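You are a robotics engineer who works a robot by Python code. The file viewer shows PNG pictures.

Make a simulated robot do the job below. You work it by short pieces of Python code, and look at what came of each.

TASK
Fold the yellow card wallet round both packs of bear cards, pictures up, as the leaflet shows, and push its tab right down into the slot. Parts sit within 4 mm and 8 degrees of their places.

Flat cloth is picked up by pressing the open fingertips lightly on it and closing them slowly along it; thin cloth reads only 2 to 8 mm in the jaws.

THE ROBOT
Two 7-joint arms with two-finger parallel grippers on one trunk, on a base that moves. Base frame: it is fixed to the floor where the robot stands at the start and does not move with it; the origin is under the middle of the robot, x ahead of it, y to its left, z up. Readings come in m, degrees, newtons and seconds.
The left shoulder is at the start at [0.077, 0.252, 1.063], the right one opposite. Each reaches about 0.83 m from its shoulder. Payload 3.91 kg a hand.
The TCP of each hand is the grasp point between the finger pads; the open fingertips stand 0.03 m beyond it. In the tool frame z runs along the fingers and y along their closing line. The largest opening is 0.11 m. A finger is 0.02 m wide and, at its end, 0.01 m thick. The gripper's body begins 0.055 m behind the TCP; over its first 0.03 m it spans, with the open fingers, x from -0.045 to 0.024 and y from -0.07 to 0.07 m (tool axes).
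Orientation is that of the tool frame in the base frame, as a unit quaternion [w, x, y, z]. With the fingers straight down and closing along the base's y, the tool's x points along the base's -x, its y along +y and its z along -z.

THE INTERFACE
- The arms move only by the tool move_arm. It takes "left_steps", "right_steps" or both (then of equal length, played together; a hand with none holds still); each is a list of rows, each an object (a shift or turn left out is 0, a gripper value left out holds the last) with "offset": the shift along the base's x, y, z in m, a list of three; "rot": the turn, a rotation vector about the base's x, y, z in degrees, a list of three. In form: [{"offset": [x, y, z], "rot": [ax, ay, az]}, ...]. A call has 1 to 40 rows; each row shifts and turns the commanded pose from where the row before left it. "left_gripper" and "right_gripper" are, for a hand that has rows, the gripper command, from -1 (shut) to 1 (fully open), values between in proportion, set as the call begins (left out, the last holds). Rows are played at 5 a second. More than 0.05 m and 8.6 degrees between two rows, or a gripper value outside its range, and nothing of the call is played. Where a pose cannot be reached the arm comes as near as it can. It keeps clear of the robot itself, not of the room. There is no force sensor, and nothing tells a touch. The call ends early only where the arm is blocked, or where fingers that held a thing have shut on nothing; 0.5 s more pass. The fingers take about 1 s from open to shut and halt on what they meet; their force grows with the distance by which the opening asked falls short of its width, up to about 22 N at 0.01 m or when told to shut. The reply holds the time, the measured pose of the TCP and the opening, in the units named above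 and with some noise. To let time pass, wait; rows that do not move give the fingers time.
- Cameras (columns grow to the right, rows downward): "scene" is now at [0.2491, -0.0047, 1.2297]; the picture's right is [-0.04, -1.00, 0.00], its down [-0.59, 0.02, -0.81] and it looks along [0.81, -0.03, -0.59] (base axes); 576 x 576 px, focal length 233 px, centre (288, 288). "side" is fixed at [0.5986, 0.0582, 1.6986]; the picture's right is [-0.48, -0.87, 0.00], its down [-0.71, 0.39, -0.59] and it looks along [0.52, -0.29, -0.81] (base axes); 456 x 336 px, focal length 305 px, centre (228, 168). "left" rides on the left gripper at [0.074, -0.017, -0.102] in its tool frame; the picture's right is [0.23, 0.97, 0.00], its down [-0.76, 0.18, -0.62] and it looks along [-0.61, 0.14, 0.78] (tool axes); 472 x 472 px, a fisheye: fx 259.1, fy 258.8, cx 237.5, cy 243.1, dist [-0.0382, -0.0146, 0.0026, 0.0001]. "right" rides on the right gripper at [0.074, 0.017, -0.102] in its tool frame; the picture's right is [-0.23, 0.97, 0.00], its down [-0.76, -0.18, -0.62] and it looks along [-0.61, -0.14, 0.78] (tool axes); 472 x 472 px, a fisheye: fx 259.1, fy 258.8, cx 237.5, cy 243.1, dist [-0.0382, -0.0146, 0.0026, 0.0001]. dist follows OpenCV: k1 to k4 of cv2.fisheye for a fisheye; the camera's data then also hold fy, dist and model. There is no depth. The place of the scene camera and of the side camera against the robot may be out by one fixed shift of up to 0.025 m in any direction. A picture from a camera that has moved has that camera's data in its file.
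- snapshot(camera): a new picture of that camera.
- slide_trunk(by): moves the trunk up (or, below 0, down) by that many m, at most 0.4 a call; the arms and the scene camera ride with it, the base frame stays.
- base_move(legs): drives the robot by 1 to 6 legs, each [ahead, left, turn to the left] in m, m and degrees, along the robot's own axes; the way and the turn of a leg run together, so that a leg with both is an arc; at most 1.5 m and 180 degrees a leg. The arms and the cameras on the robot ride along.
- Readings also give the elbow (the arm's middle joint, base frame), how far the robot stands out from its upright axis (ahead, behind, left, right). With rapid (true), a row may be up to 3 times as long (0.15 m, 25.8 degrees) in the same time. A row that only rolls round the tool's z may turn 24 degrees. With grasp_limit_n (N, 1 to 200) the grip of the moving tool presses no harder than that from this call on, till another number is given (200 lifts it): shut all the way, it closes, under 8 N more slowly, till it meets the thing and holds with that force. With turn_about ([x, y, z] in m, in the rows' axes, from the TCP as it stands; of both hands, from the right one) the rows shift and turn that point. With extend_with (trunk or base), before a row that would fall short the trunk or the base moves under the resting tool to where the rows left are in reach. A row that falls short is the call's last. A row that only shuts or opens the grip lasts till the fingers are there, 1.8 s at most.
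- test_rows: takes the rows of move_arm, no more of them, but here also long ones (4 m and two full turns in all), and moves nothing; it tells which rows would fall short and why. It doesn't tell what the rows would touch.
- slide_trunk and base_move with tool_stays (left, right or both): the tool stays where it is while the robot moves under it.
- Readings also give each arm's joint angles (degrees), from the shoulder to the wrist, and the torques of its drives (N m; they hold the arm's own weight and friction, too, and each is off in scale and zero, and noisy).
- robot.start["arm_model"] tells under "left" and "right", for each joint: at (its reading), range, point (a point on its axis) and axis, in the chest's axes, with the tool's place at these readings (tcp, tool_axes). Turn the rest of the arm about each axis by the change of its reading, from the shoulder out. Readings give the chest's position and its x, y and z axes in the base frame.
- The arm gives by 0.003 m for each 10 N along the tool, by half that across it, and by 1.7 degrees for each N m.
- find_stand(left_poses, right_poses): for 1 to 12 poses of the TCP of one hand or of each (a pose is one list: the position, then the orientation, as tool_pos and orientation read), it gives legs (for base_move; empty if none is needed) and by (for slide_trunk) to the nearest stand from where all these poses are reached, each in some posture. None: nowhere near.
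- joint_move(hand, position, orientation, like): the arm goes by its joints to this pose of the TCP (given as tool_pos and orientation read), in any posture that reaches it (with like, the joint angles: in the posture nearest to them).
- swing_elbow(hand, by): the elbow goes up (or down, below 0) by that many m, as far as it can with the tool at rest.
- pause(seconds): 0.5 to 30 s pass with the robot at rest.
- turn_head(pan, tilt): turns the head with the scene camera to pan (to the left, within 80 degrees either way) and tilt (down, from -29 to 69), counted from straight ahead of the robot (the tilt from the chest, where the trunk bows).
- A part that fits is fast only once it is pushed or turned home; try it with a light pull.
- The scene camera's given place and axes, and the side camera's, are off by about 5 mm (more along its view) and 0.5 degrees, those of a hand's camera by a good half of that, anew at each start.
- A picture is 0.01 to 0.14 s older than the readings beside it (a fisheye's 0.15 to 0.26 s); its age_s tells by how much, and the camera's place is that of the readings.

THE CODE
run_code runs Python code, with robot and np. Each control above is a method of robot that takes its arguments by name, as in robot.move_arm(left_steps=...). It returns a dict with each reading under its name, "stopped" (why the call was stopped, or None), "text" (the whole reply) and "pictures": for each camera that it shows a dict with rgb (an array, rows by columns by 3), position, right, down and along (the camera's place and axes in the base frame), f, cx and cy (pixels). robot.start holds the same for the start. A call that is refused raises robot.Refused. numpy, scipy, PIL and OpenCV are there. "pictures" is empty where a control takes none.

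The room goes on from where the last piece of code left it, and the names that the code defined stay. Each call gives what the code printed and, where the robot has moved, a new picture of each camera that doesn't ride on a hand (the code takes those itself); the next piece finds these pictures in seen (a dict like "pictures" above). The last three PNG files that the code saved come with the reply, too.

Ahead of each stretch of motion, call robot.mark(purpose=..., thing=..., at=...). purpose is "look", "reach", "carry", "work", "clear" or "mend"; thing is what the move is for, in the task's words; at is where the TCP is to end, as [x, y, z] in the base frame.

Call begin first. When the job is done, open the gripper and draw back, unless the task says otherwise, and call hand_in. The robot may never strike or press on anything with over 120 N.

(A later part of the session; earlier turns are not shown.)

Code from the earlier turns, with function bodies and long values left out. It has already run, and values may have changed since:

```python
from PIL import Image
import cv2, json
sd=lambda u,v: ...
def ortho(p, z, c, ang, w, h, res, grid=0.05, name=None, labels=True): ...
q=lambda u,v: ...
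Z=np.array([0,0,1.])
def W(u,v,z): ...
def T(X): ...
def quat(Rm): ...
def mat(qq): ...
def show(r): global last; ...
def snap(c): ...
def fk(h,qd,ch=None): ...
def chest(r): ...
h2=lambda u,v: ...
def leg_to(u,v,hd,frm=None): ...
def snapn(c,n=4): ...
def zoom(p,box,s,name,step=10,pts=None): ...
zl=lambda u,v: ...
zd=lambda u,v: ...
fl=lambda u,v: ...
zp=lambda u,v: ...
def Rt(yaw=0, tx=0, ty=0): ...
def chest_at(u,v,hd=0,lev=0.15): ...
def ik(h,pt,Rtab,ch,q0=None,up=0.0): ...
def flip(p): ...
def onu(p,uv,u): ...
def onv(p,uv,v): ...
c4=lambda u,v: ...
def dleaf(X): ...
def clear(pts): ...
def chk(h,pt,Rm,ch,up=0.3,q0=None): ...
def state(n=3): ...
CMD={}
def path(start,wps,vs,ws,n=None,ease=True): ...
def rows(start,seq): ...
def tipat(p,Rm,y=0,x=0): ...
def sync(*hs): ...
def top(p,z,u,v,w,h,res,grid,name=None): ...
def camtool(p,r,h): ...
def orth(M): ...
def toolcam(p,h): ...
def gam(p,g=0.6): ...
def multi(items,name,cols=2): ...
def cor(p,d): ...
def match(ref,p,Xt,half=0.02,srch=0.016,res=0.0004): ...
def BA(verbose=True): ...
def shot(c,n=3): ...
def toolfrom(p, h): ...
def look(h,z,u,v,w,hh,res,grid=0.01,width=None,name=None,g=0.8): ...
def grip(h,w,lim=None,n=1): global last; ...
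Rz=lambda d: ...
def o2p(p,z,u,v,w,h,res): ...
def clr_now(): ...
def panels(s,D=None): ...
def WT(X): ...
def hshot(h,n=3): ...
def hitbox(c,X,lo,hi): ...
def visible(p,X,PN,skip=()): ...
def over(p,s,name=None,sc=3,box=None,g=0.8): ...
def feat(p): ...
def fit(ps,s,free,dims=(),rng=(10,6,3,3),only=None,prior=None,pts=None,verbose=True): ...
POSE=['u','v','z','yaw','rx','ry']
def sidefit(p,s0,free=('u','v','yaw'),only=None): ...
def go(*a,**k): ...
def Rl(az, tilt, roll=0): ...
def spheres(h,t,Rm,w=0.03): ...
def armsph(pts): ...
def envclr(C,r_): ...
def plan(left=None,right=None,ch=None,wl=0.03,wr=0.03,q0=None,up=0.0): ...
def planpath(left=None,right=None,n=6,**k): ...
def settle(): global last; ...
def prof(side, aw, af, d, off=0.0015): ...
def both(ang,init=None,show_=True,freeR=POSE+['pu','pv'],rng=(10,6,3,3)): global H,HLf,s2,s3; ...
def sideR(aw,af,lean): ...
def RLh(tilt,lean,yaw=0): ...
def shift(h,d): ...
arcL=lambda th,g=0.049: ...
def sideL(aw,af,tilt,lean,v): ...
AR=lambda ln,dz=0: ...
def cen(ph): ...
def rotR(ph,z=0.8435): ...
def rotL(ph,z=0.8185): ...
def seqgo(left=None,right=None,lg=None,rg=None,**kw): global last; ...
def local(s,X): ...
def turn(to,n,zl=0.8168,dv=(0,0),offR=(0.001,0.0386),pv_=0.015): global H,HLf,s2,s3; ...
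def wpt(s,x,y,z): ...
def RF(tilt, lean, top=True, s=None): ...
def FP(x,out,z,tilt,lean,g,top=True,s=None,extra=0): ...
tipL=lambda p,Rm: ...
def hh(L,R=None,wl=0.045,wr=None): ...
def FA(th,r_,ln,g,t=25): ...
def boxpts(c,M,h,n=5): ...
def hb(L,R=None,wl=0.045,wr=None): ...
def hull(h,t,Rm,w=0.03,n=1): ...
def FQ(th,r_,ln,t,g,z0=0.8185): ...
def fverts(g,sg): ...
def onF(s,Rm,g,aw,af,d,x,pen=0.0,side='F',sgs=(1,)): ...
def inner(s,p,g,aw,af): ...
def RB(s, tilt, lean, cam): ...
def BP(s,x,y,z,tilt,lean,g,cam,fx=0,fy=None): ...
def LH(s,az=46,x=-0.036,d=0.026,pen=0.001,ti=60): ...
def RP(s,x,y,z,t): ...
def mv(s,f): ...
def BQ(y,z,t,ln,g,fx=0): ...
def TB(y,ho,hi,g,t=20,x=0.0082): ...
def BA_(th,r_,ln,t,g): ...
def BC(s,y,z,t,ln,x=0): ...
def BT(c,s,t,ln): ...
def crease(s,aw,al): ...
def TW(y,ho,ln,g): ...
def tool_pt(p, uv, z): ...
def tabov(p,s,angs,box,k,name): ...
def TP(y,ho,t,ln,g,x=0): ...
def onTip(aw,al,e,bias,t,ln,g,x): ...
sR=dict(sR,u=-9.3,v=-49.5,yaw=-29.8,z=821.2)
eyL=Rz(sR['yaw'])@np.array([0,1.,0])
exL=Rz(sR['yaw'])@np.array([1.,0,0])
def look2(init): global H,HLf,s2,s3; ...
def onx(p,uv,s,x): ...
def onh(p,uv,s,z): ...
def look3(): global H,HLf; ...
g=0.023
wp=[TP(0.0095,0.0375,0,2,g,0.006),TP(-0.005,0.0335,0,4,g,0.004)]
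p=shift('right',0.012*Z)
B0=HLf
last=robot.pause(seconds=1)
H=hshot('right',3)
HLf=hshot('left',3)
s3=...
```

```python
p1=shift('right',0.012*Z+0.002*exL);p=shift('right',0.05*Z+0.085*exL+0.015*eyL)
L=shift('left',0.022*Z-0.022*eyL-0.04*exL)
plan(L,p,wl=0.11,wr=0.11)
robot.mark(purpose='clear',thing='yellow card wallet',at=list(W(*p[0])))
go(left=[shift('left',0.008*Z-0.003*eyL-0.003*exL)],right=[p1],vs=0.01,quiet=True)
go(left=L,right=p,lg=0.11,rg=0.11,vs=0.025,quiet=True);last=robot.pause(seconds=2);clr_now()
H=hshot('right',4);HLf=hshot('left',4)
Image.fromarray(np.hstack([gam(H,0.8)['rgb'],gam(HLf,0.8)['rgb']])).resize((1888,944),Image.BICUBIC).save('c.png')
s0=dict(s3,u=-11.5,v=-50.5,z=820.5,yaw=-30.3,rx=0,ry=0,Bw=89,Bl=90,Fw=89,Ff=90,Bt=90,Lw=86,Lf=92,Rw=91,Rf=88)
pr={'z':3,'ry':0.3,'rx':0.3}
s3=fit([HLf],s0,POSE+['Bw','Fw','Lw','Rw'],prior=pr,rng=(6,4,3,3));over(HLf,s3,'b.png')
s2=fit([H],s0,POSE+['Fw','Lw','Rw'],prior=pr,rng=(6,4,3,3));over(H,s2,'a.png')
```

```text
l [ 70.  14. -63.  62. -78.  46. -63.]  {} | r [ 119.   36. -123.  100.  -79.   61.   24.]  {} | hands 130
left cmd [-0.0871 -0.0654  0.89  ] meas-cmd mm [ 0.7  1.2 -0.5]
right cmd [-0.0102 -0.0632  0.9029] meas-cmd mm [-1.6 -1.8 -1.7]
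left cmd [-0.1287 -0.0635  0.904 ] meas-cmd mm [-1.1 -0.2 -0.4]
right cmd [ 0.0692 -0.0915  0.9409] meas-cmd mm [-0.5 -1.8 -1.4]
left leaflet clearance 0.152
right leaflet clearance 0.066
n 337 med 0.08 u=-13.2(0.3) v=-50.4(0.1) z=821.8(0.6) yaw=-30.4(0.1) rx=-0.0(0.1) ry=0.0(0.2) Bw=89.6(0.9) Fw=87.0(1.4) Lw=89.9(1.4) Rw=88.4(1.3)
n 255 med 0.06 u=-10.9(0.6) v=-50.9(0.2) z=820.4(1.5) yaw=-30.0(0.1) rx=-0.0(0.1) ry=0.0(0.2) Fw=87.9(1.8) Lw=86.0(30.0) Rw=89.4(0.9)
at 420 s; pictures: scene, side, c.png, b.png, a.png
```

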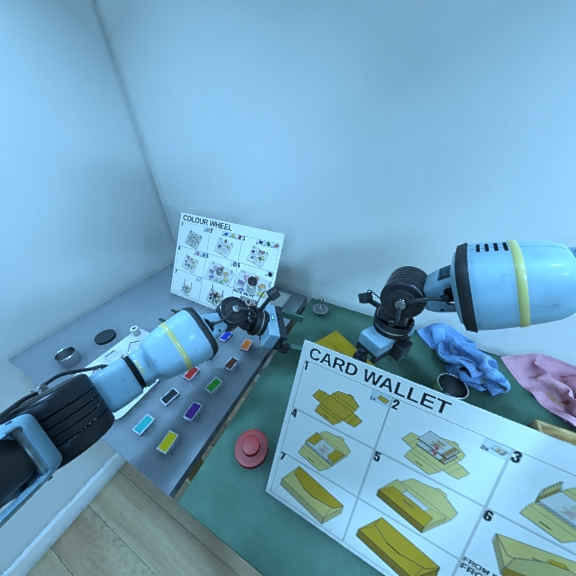

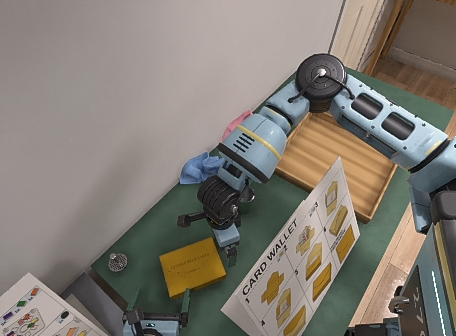

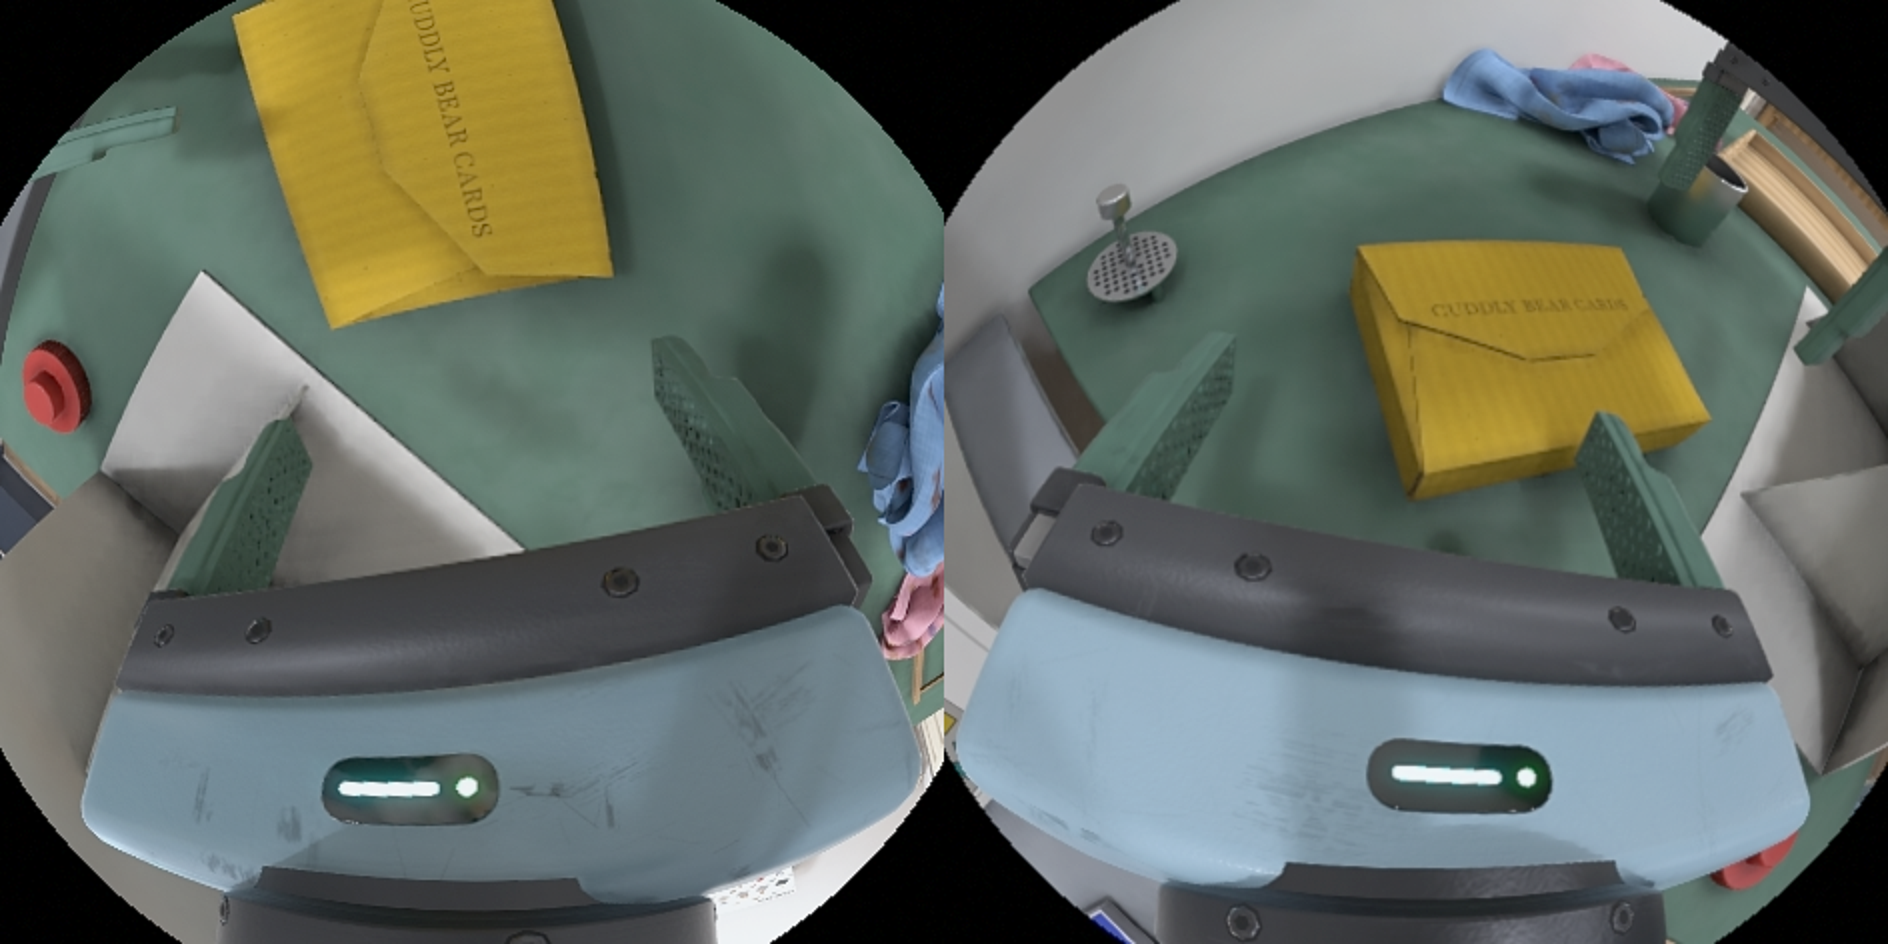

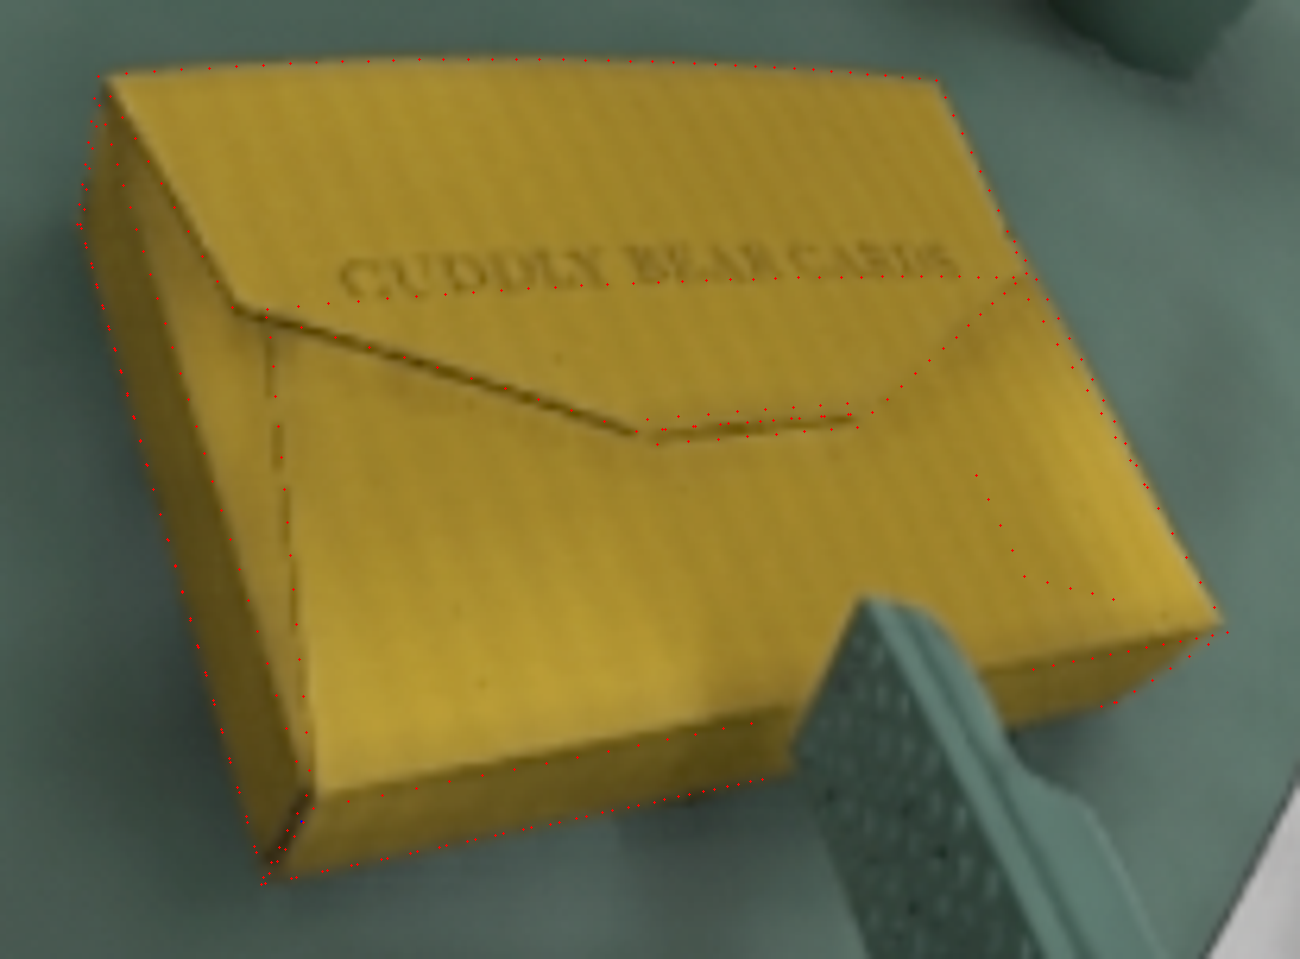

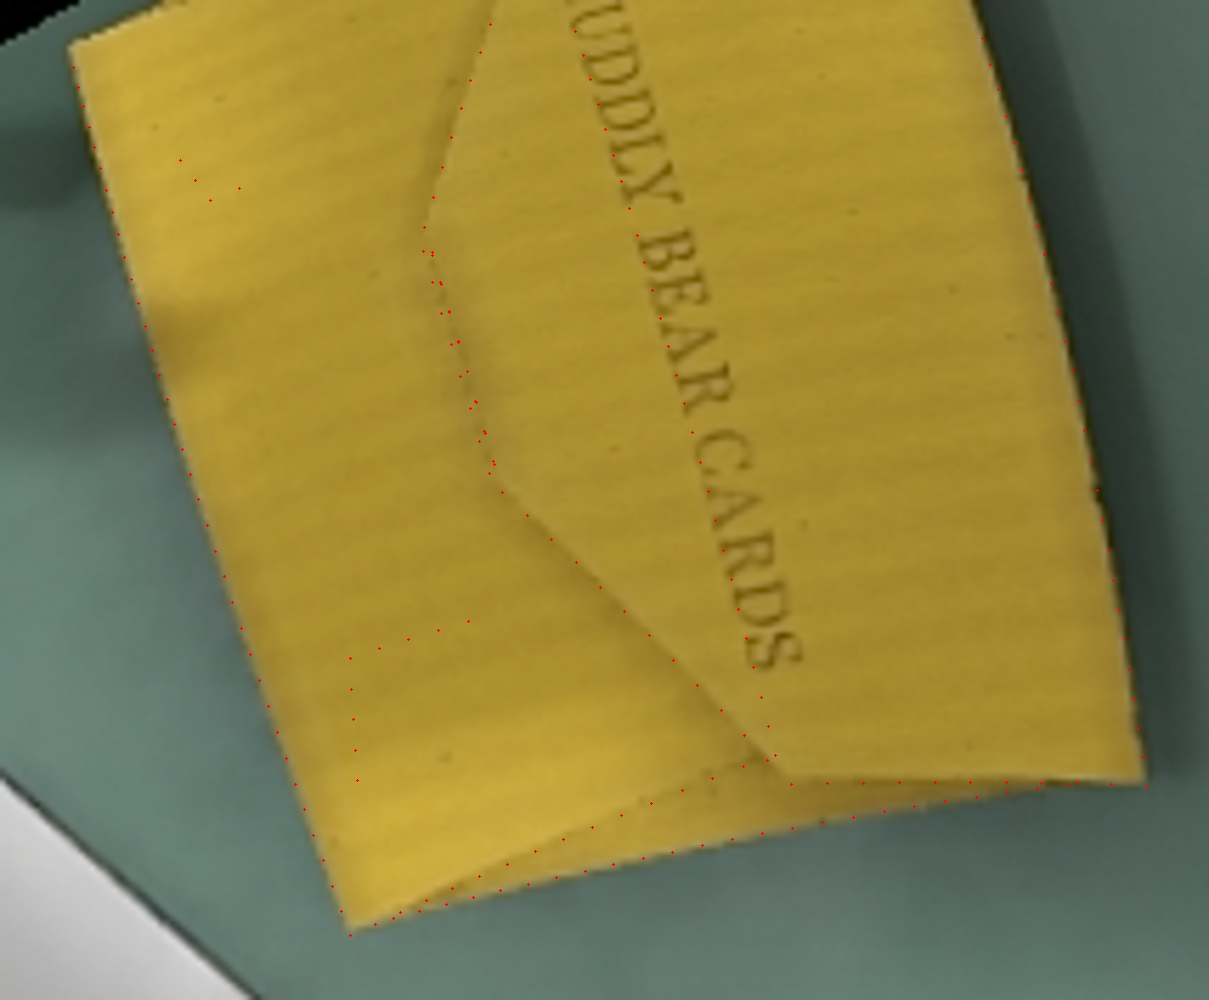

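```python
sL=dict(s3,u=-12.3,v=-50.6,yaw=-30.2,z=819.6)
Rm=Rl(34,57,0)
def LP(x,y,z): return tipat(wpt(sL,x,y,z),Rm)
wp=[LP(-30,-80,0) if False else LP(-0.035,-0.078,0.866),LP(0.008,-0.075,0.838),LP(0.012,-0.066,0.837),LP(0.023,-0.038,0.837)]
for p in wp:
    Hh=np.array([local(sL,x) for x in hull('left',*p,0.003,3)[16:]]);print(Hh[np.argsort(-Hh[:,1])[0]],Hh[:,2].min(),end=' ');plan(p,None,wl=0.003,wr=0.11)
print(local(sL,CMD['left'][0]+CMD['left'][1]@[0,0,0.03]))
zoom(gam(HLf,0.7),(195,115,275,255),7,'a.png')
```

```text
[-43.  -68.1  54.8] 38.0 l [ 66.  20. -66.  75. -85.  44. -54.]  {} | hands 133
[  0.  -65.1  26.8] 10.0 l [ 62.  19. -68.  78. -91.  40. -50.]  {'table': 28, 'red': 7} | hands 104
[  4.  -56.1  25.8] 9.0 l [ 63.  17. -69.  77. -92.  39. -50.]  {'table': 27, 'red': 11} | hands 96
[ 15.  -28.1  25.8] 9.0 l [ 64.  12. -69.  72. -92.  39. -50.]  {'table': 27, 'red': 27} | hands 73
[-84.  -45.7  69.4]
at 420 s; pictures: a.png
```

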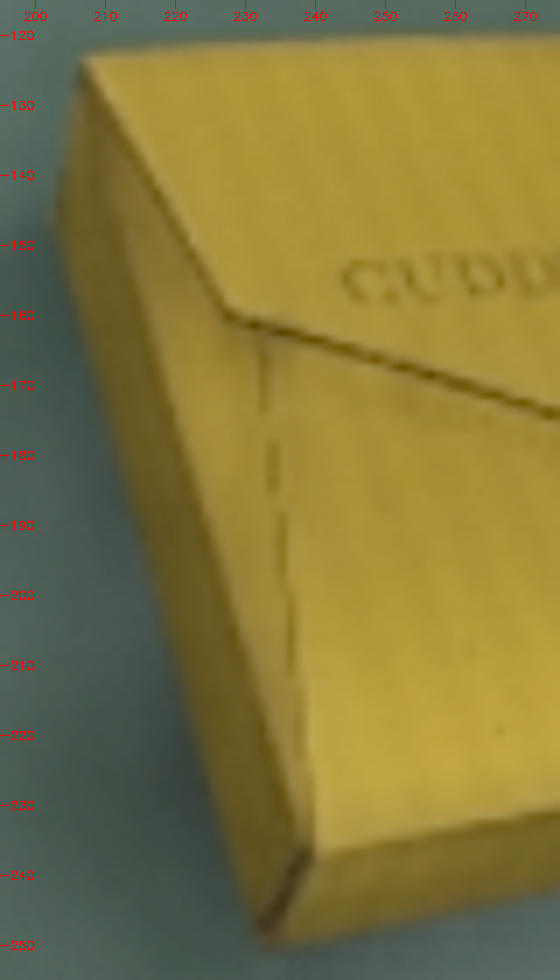

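```python
Rm=Rl(30,47,0)
wp=[LP(-0.035,-0.077,0.868),LP(0.012,-0.075,0.838),LP(0.016,-0.068,0.837),LP(0.027,-0.040,0.837)]
out=[LP(0.014,-0.055,0.845),(np.array([-0.14,-0.10,0.97]),Rl(40,52,0))]
Rout=shift('right',[0.02,0.045,0.07])
ok=True
for p in wp+out:
    C,r_=spheres('left',*p,0.003);e=envclr(C,r_);ok&=min(e.values())>0.015;plan(p,None,wl=0.003,wr=0.11)
plan(out[-1],Rout,wl=0.11,wr=0.11);print(ok)
if ok:
    robot.mark(purpose='reach',thing='front wall of the closed wallet',at=list(W(*wp[2][0])))
    go(left=wp[:2],lg=0.003,vs=0.025,quiet=True)
    robot.mark(purpose='carry',thing='closed wallet, slid back toward its place',at=list(W(*wp[3][0])))
    go(left=wp[2:],vs=0.007,quiet=True)
    robot.mark(purpose='clear',thing='yellow card wallet',at=list(W(*out[-1][0])))
    m=((out[0][0]+out[1][0])/2,out[0][1])
    go(left=[out[0],m],vs=0.025,quiet=True)
    go(left=out[1],right=Rout,lg=0.11,vs=0.03,quiet=True);last=robot.pause(seconds=3);clr_now();show(last)
    H=hshot('right',4);HLf=hshot('left',4)
    Image.fromarray(np.hstack([gam(H,0.8)['rgb'],gam(HLf,0.8)['rgb']])).resize((1888,944),Image.BICUBIC).save('c.png')
    s3=fit([HLf],dict(s3,u=5,v=-33,yaw=-23),POSE,prior=pr,rng=(14,10,6,3,3))
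    s3=fit([HLf],s3,POSE+['Bw','Fw','Lw','Rw'],prior=pr,rng=(3,3));over(HLf,s3,'b.png')
```

```text
l [ 72.  17. -69.  73. -91.  53. -48.]  {} | hands 105
l [  65.   15.  -68.   77. -100.   51.  -43.]  {'red': 23} | hands 77
l [  66.   14.  -68.   76. -100.   51.  -43.]  {'table': 39, 'red': 27} | hands 70
l [  67.    9.  -69.   71. -100.   50.  -43.]  {'table': 39} | hands 50
l [ 68.  12. -69.  74. -99.  51. -43.]  {} | hands 66
l [ 73.  23. -61.  83. -96.  53. -35.]  {} | hands 142
l [ 73.  23. -61.  83. -96.  53. -35.]  {} | r [ 122.   41. -116.   95.  -75.   73.   15.]  {} | hands 164
True
left cmd [-0.0587 -0.1324  0.8585] meas-cmd mm [ 0.4 -0.6 -0.4]
left cmd [-0.0281 -0.1097  0.8575] meas-cmd mm [-0.8  0.1  0. ]
left cmd [-0.0934 -0.1081  0.9177] meas-cmd mm [-0.9 -0.6 -0.8]
left cmd [-0.14 -0.1   0.97] meas-cmd mm [ 0.2  0.9 -1. ]
right cmd [ 0.0892 -0.0465  1.0109] meas-cmd mm [ 0.2 -1.3 -1.8]
left leaflet clearance 0.129
right leaflet clearance 0.123
stopped: None  t 430.7
left T [-0.1397 -0.099   0.969 ] w 0.1095 x [0.47  0.396 0.789] z [ 0.606  0.505 -0.614] elb [-0.365 -0.486  1.08 ]
   q [78.4, 24.9, -69.6, 82.1, -89.2, 47.5, -34.9] tq [19.11, -1.02, 8.13, 5.28, 0.35, -0.36, 0.05]
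right T [ 0.0893 -0.0478  1.0091] w 0.1101 x [-0.868  0.497  0.004] z [-0.039 -0.06  -0.997] elb [ 0.368 -0.138  1.293]
   q [125.8, 39.8, -121.3, 95.0, -71.9, 69.5, 13.9] tq [17.93, -1.91, 8.46, -1.69, 0.04, -0.04, -0.03]
base [ 0.1092 -0.602 ] 49.8 trunk [-0.473, 0.041] out [0.632, 0.28, 0.444, 0.525] chest [ 0.1007 -0.5886  1.2249] [0.1839, 0.2164, 0.9588]
n 390 med 0.06 u=2.1(0.2) v=-29.4(0.2) z=822.6(0.3) yaw=-21.2(0.1) rx=-0.2(0.3) ry=0.0(0.1)
n 391 med 0.06 u=1.9(0.3) v=-29.5(0.2) z=823.3(0.8) yaw=-21.2(0.1) rx=-0.2(0.1) ry=0.0(0.1) Bw=90.3(0.9) Fw=88.2(1.9) Lw=91.1(1.8) Rw=89.2(1.2)
at 431 s; pictures: scene, side, c.png, b.png
```

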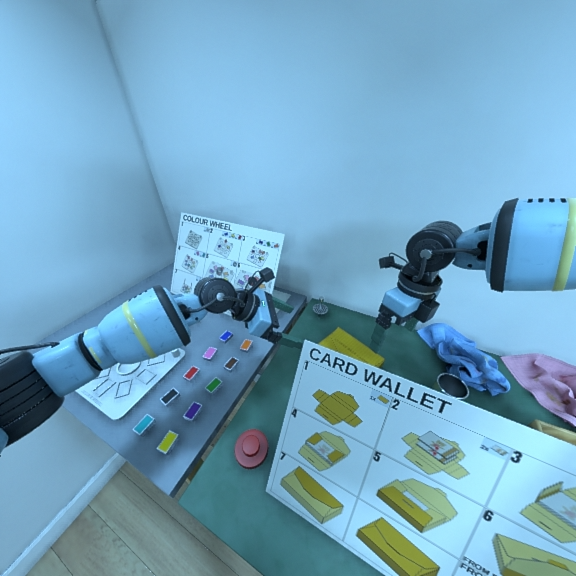

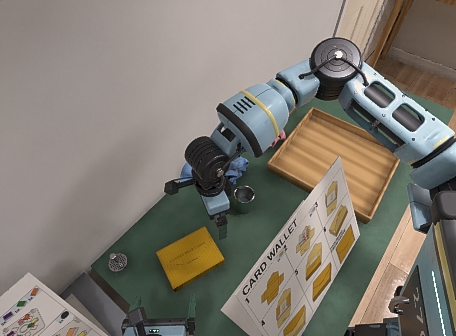

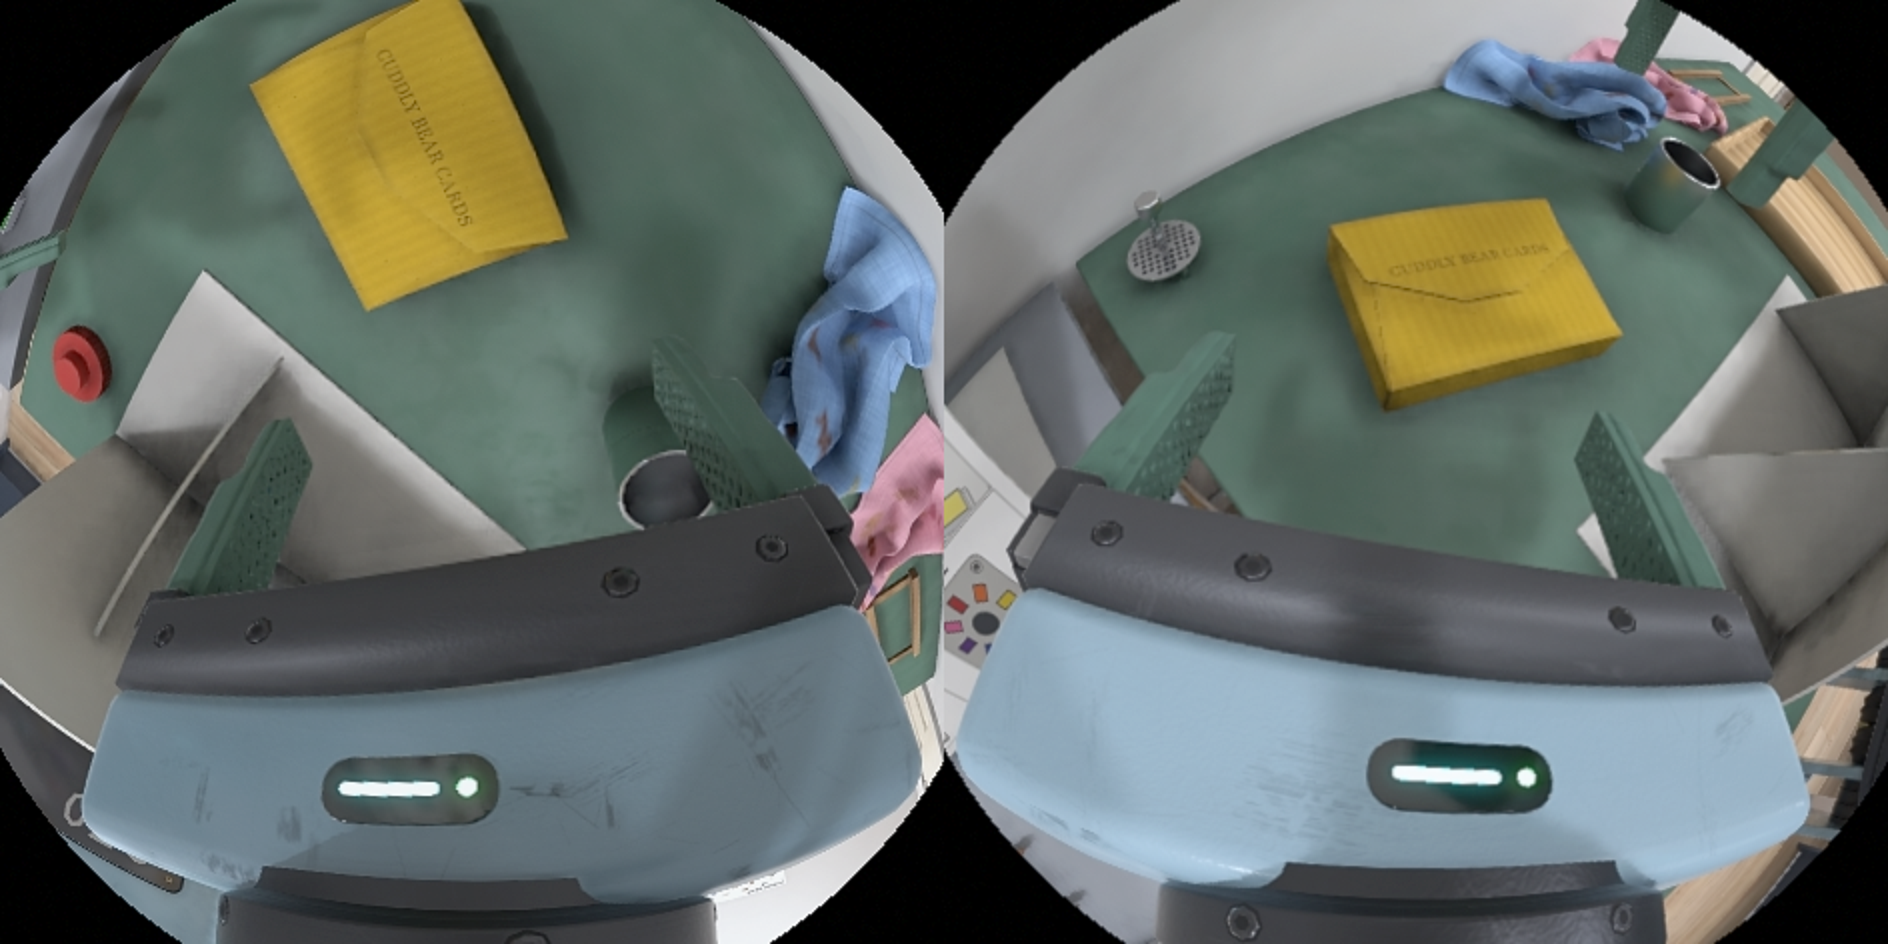

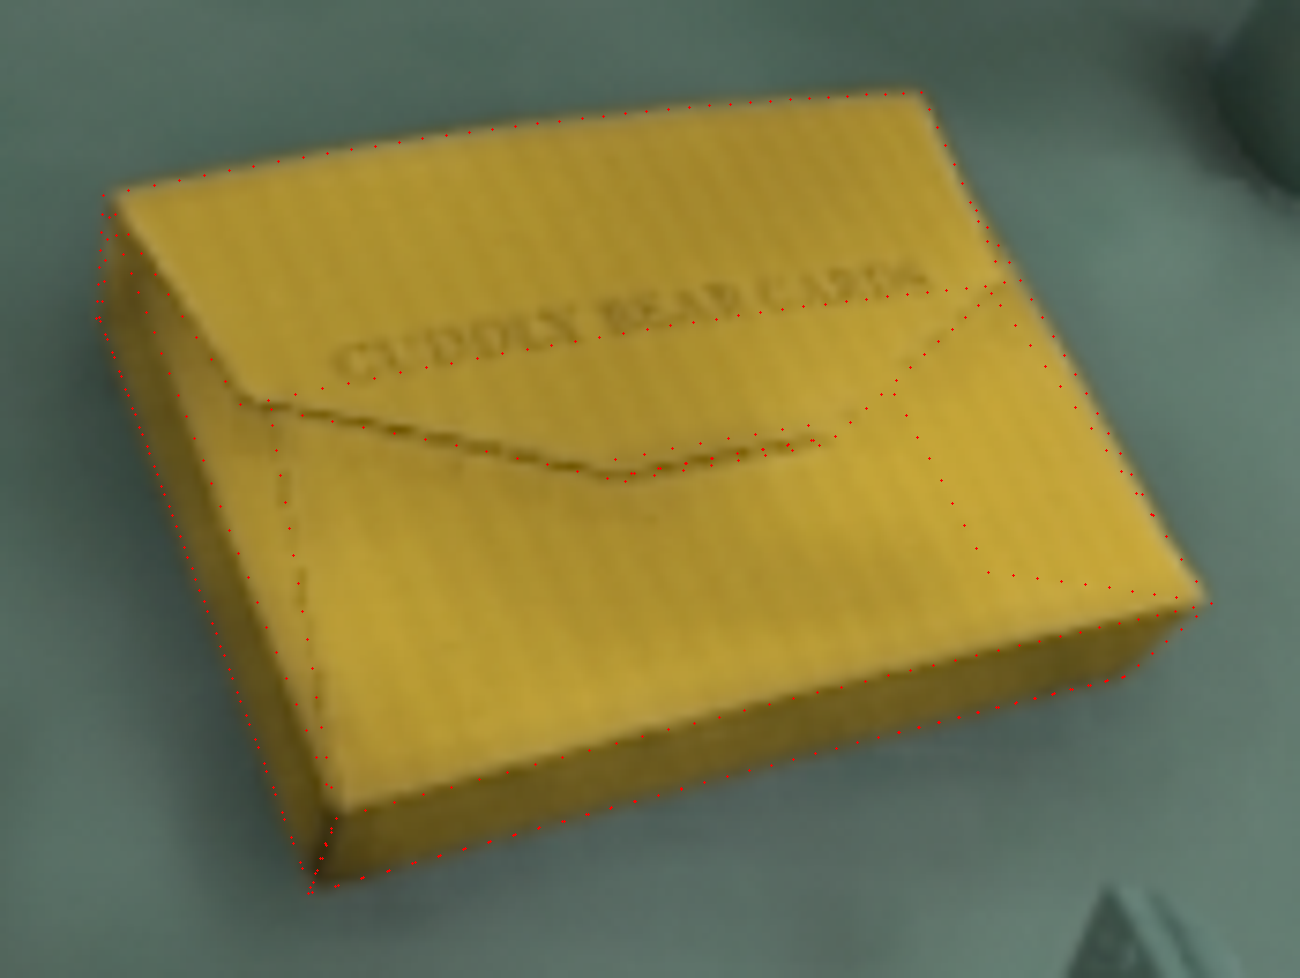

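```python
B0=hshot('left',5);last=robot.pause(seconds=15);B1=hshot('left',5)
multi([(gam(B0,0.8),(185,90,345,210),6,None),(gam(B1,0.8),(185,90,345,210),6,None)],'a.png')
a,b=[cv2.cvtColor(p['rgb'],cv2.COLOR_RGB2GRAY)[118:158,215:305].astype(np.float32) for p in (B0,B1)]
print(cv2.phaseCorrelate(a,b,cv2.createHanningWindow(a.shape[::-1],cv2.CV_32F)))
D0=robot.start['pictures']['side']['rgb'];D1=snap('side')['rgb']
Image.fromarray(np.hstack([D0,D1])).resize((1824,672),Image.BICUBIC).save('b.png')
```

```text
((-0.04588037553867963, 0.011216154297521541), 1.0033869089020624)
at 446 s; pictures: scene, side, a.png, b.png
```

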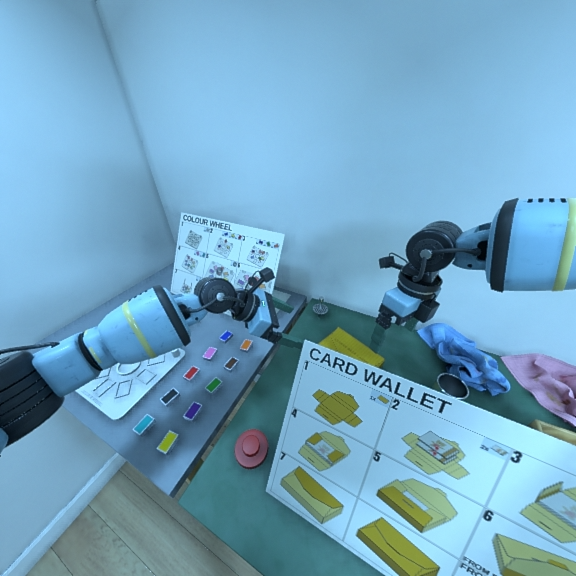

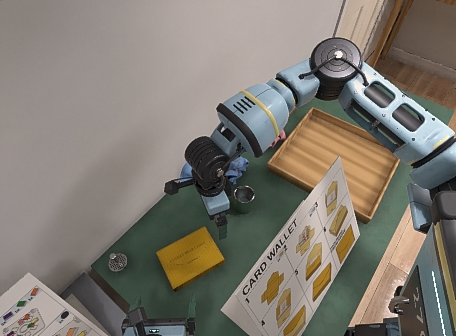

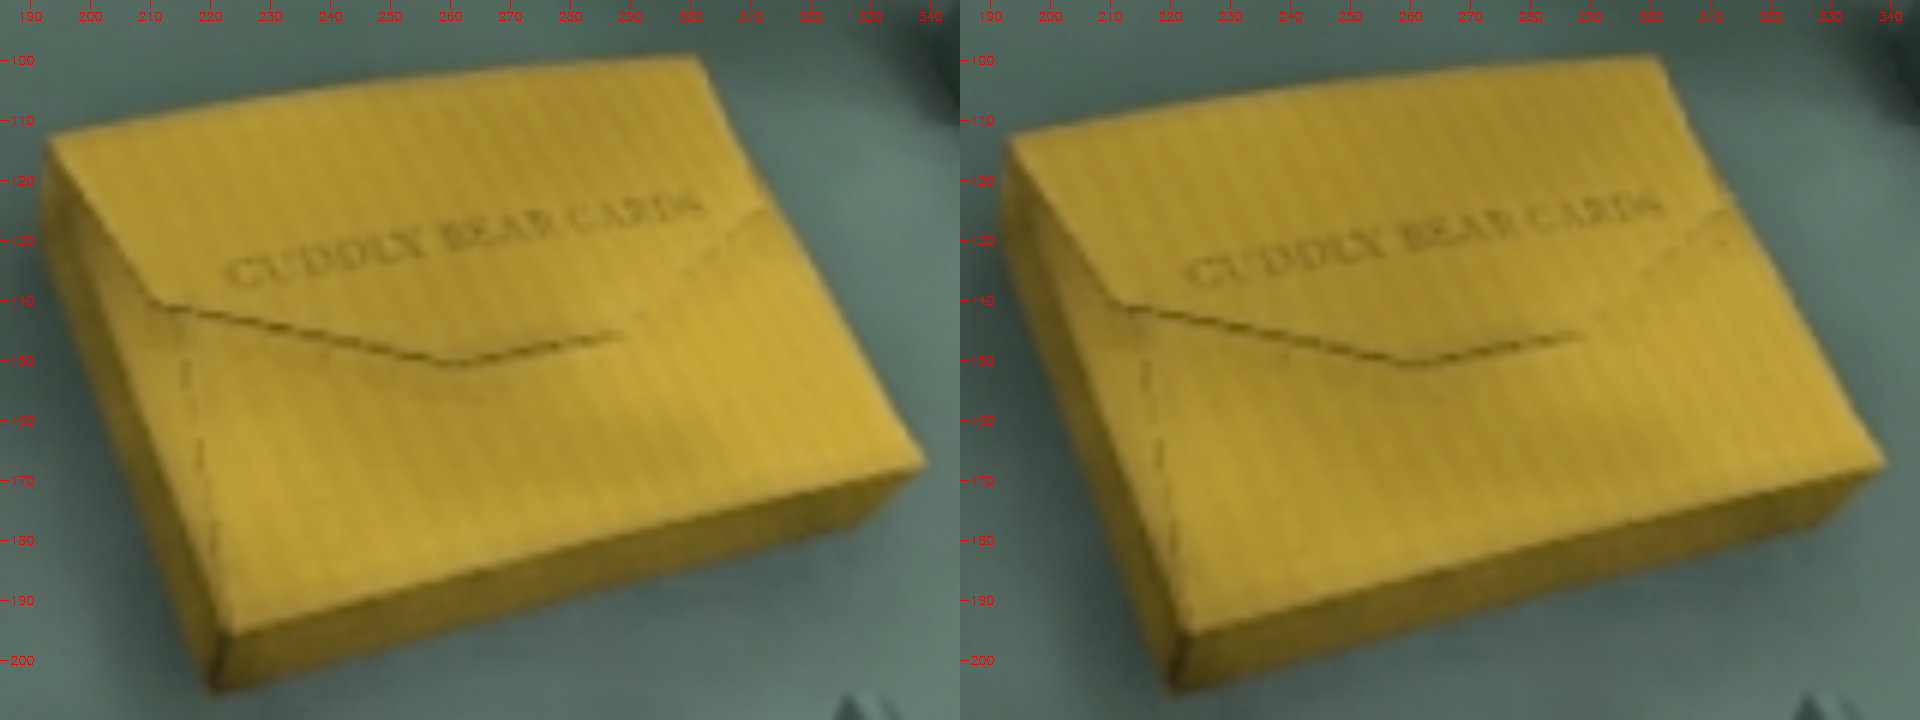

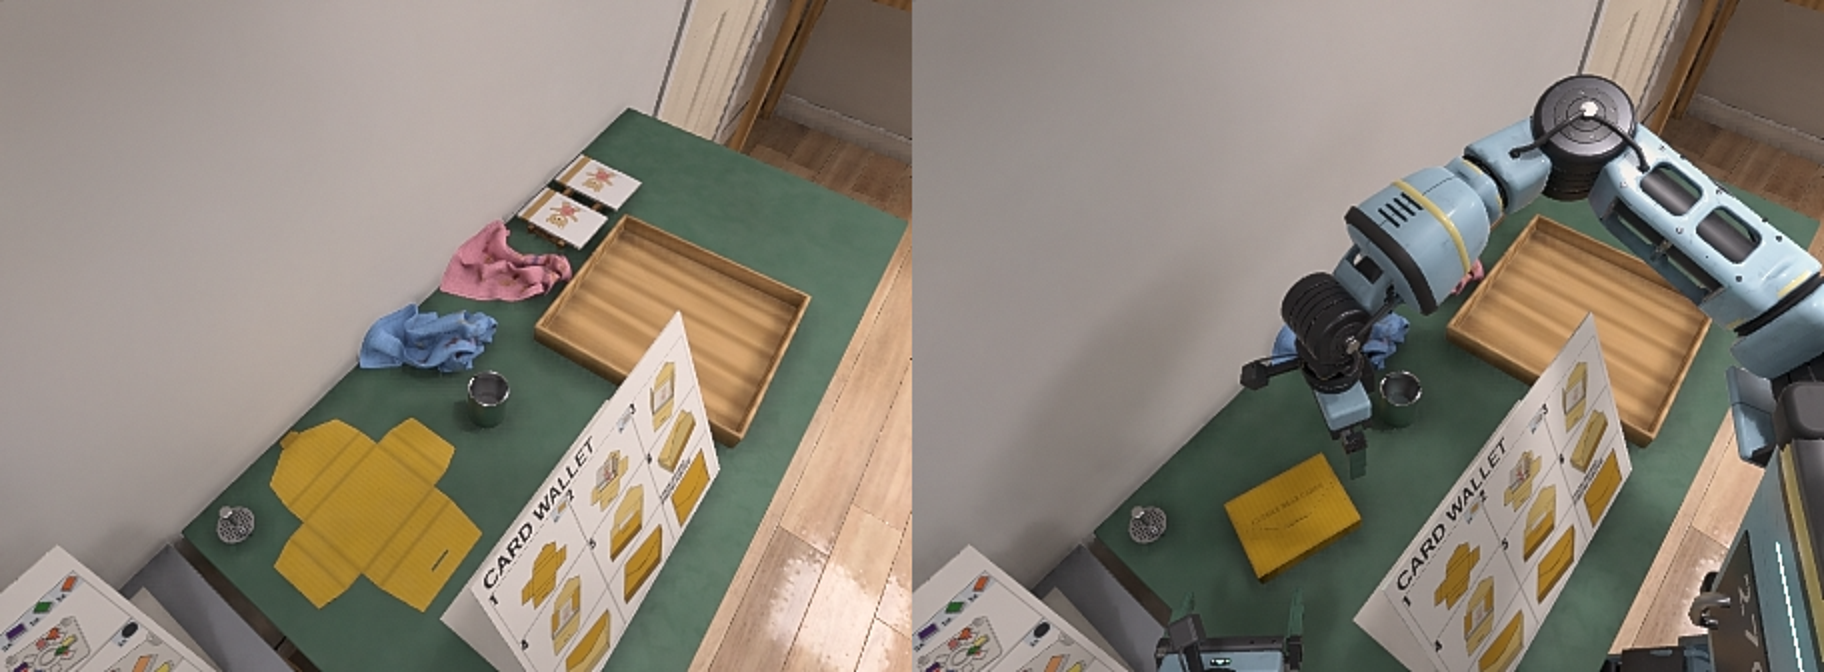

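Request:
hand_in()

```text
Handed in.
```

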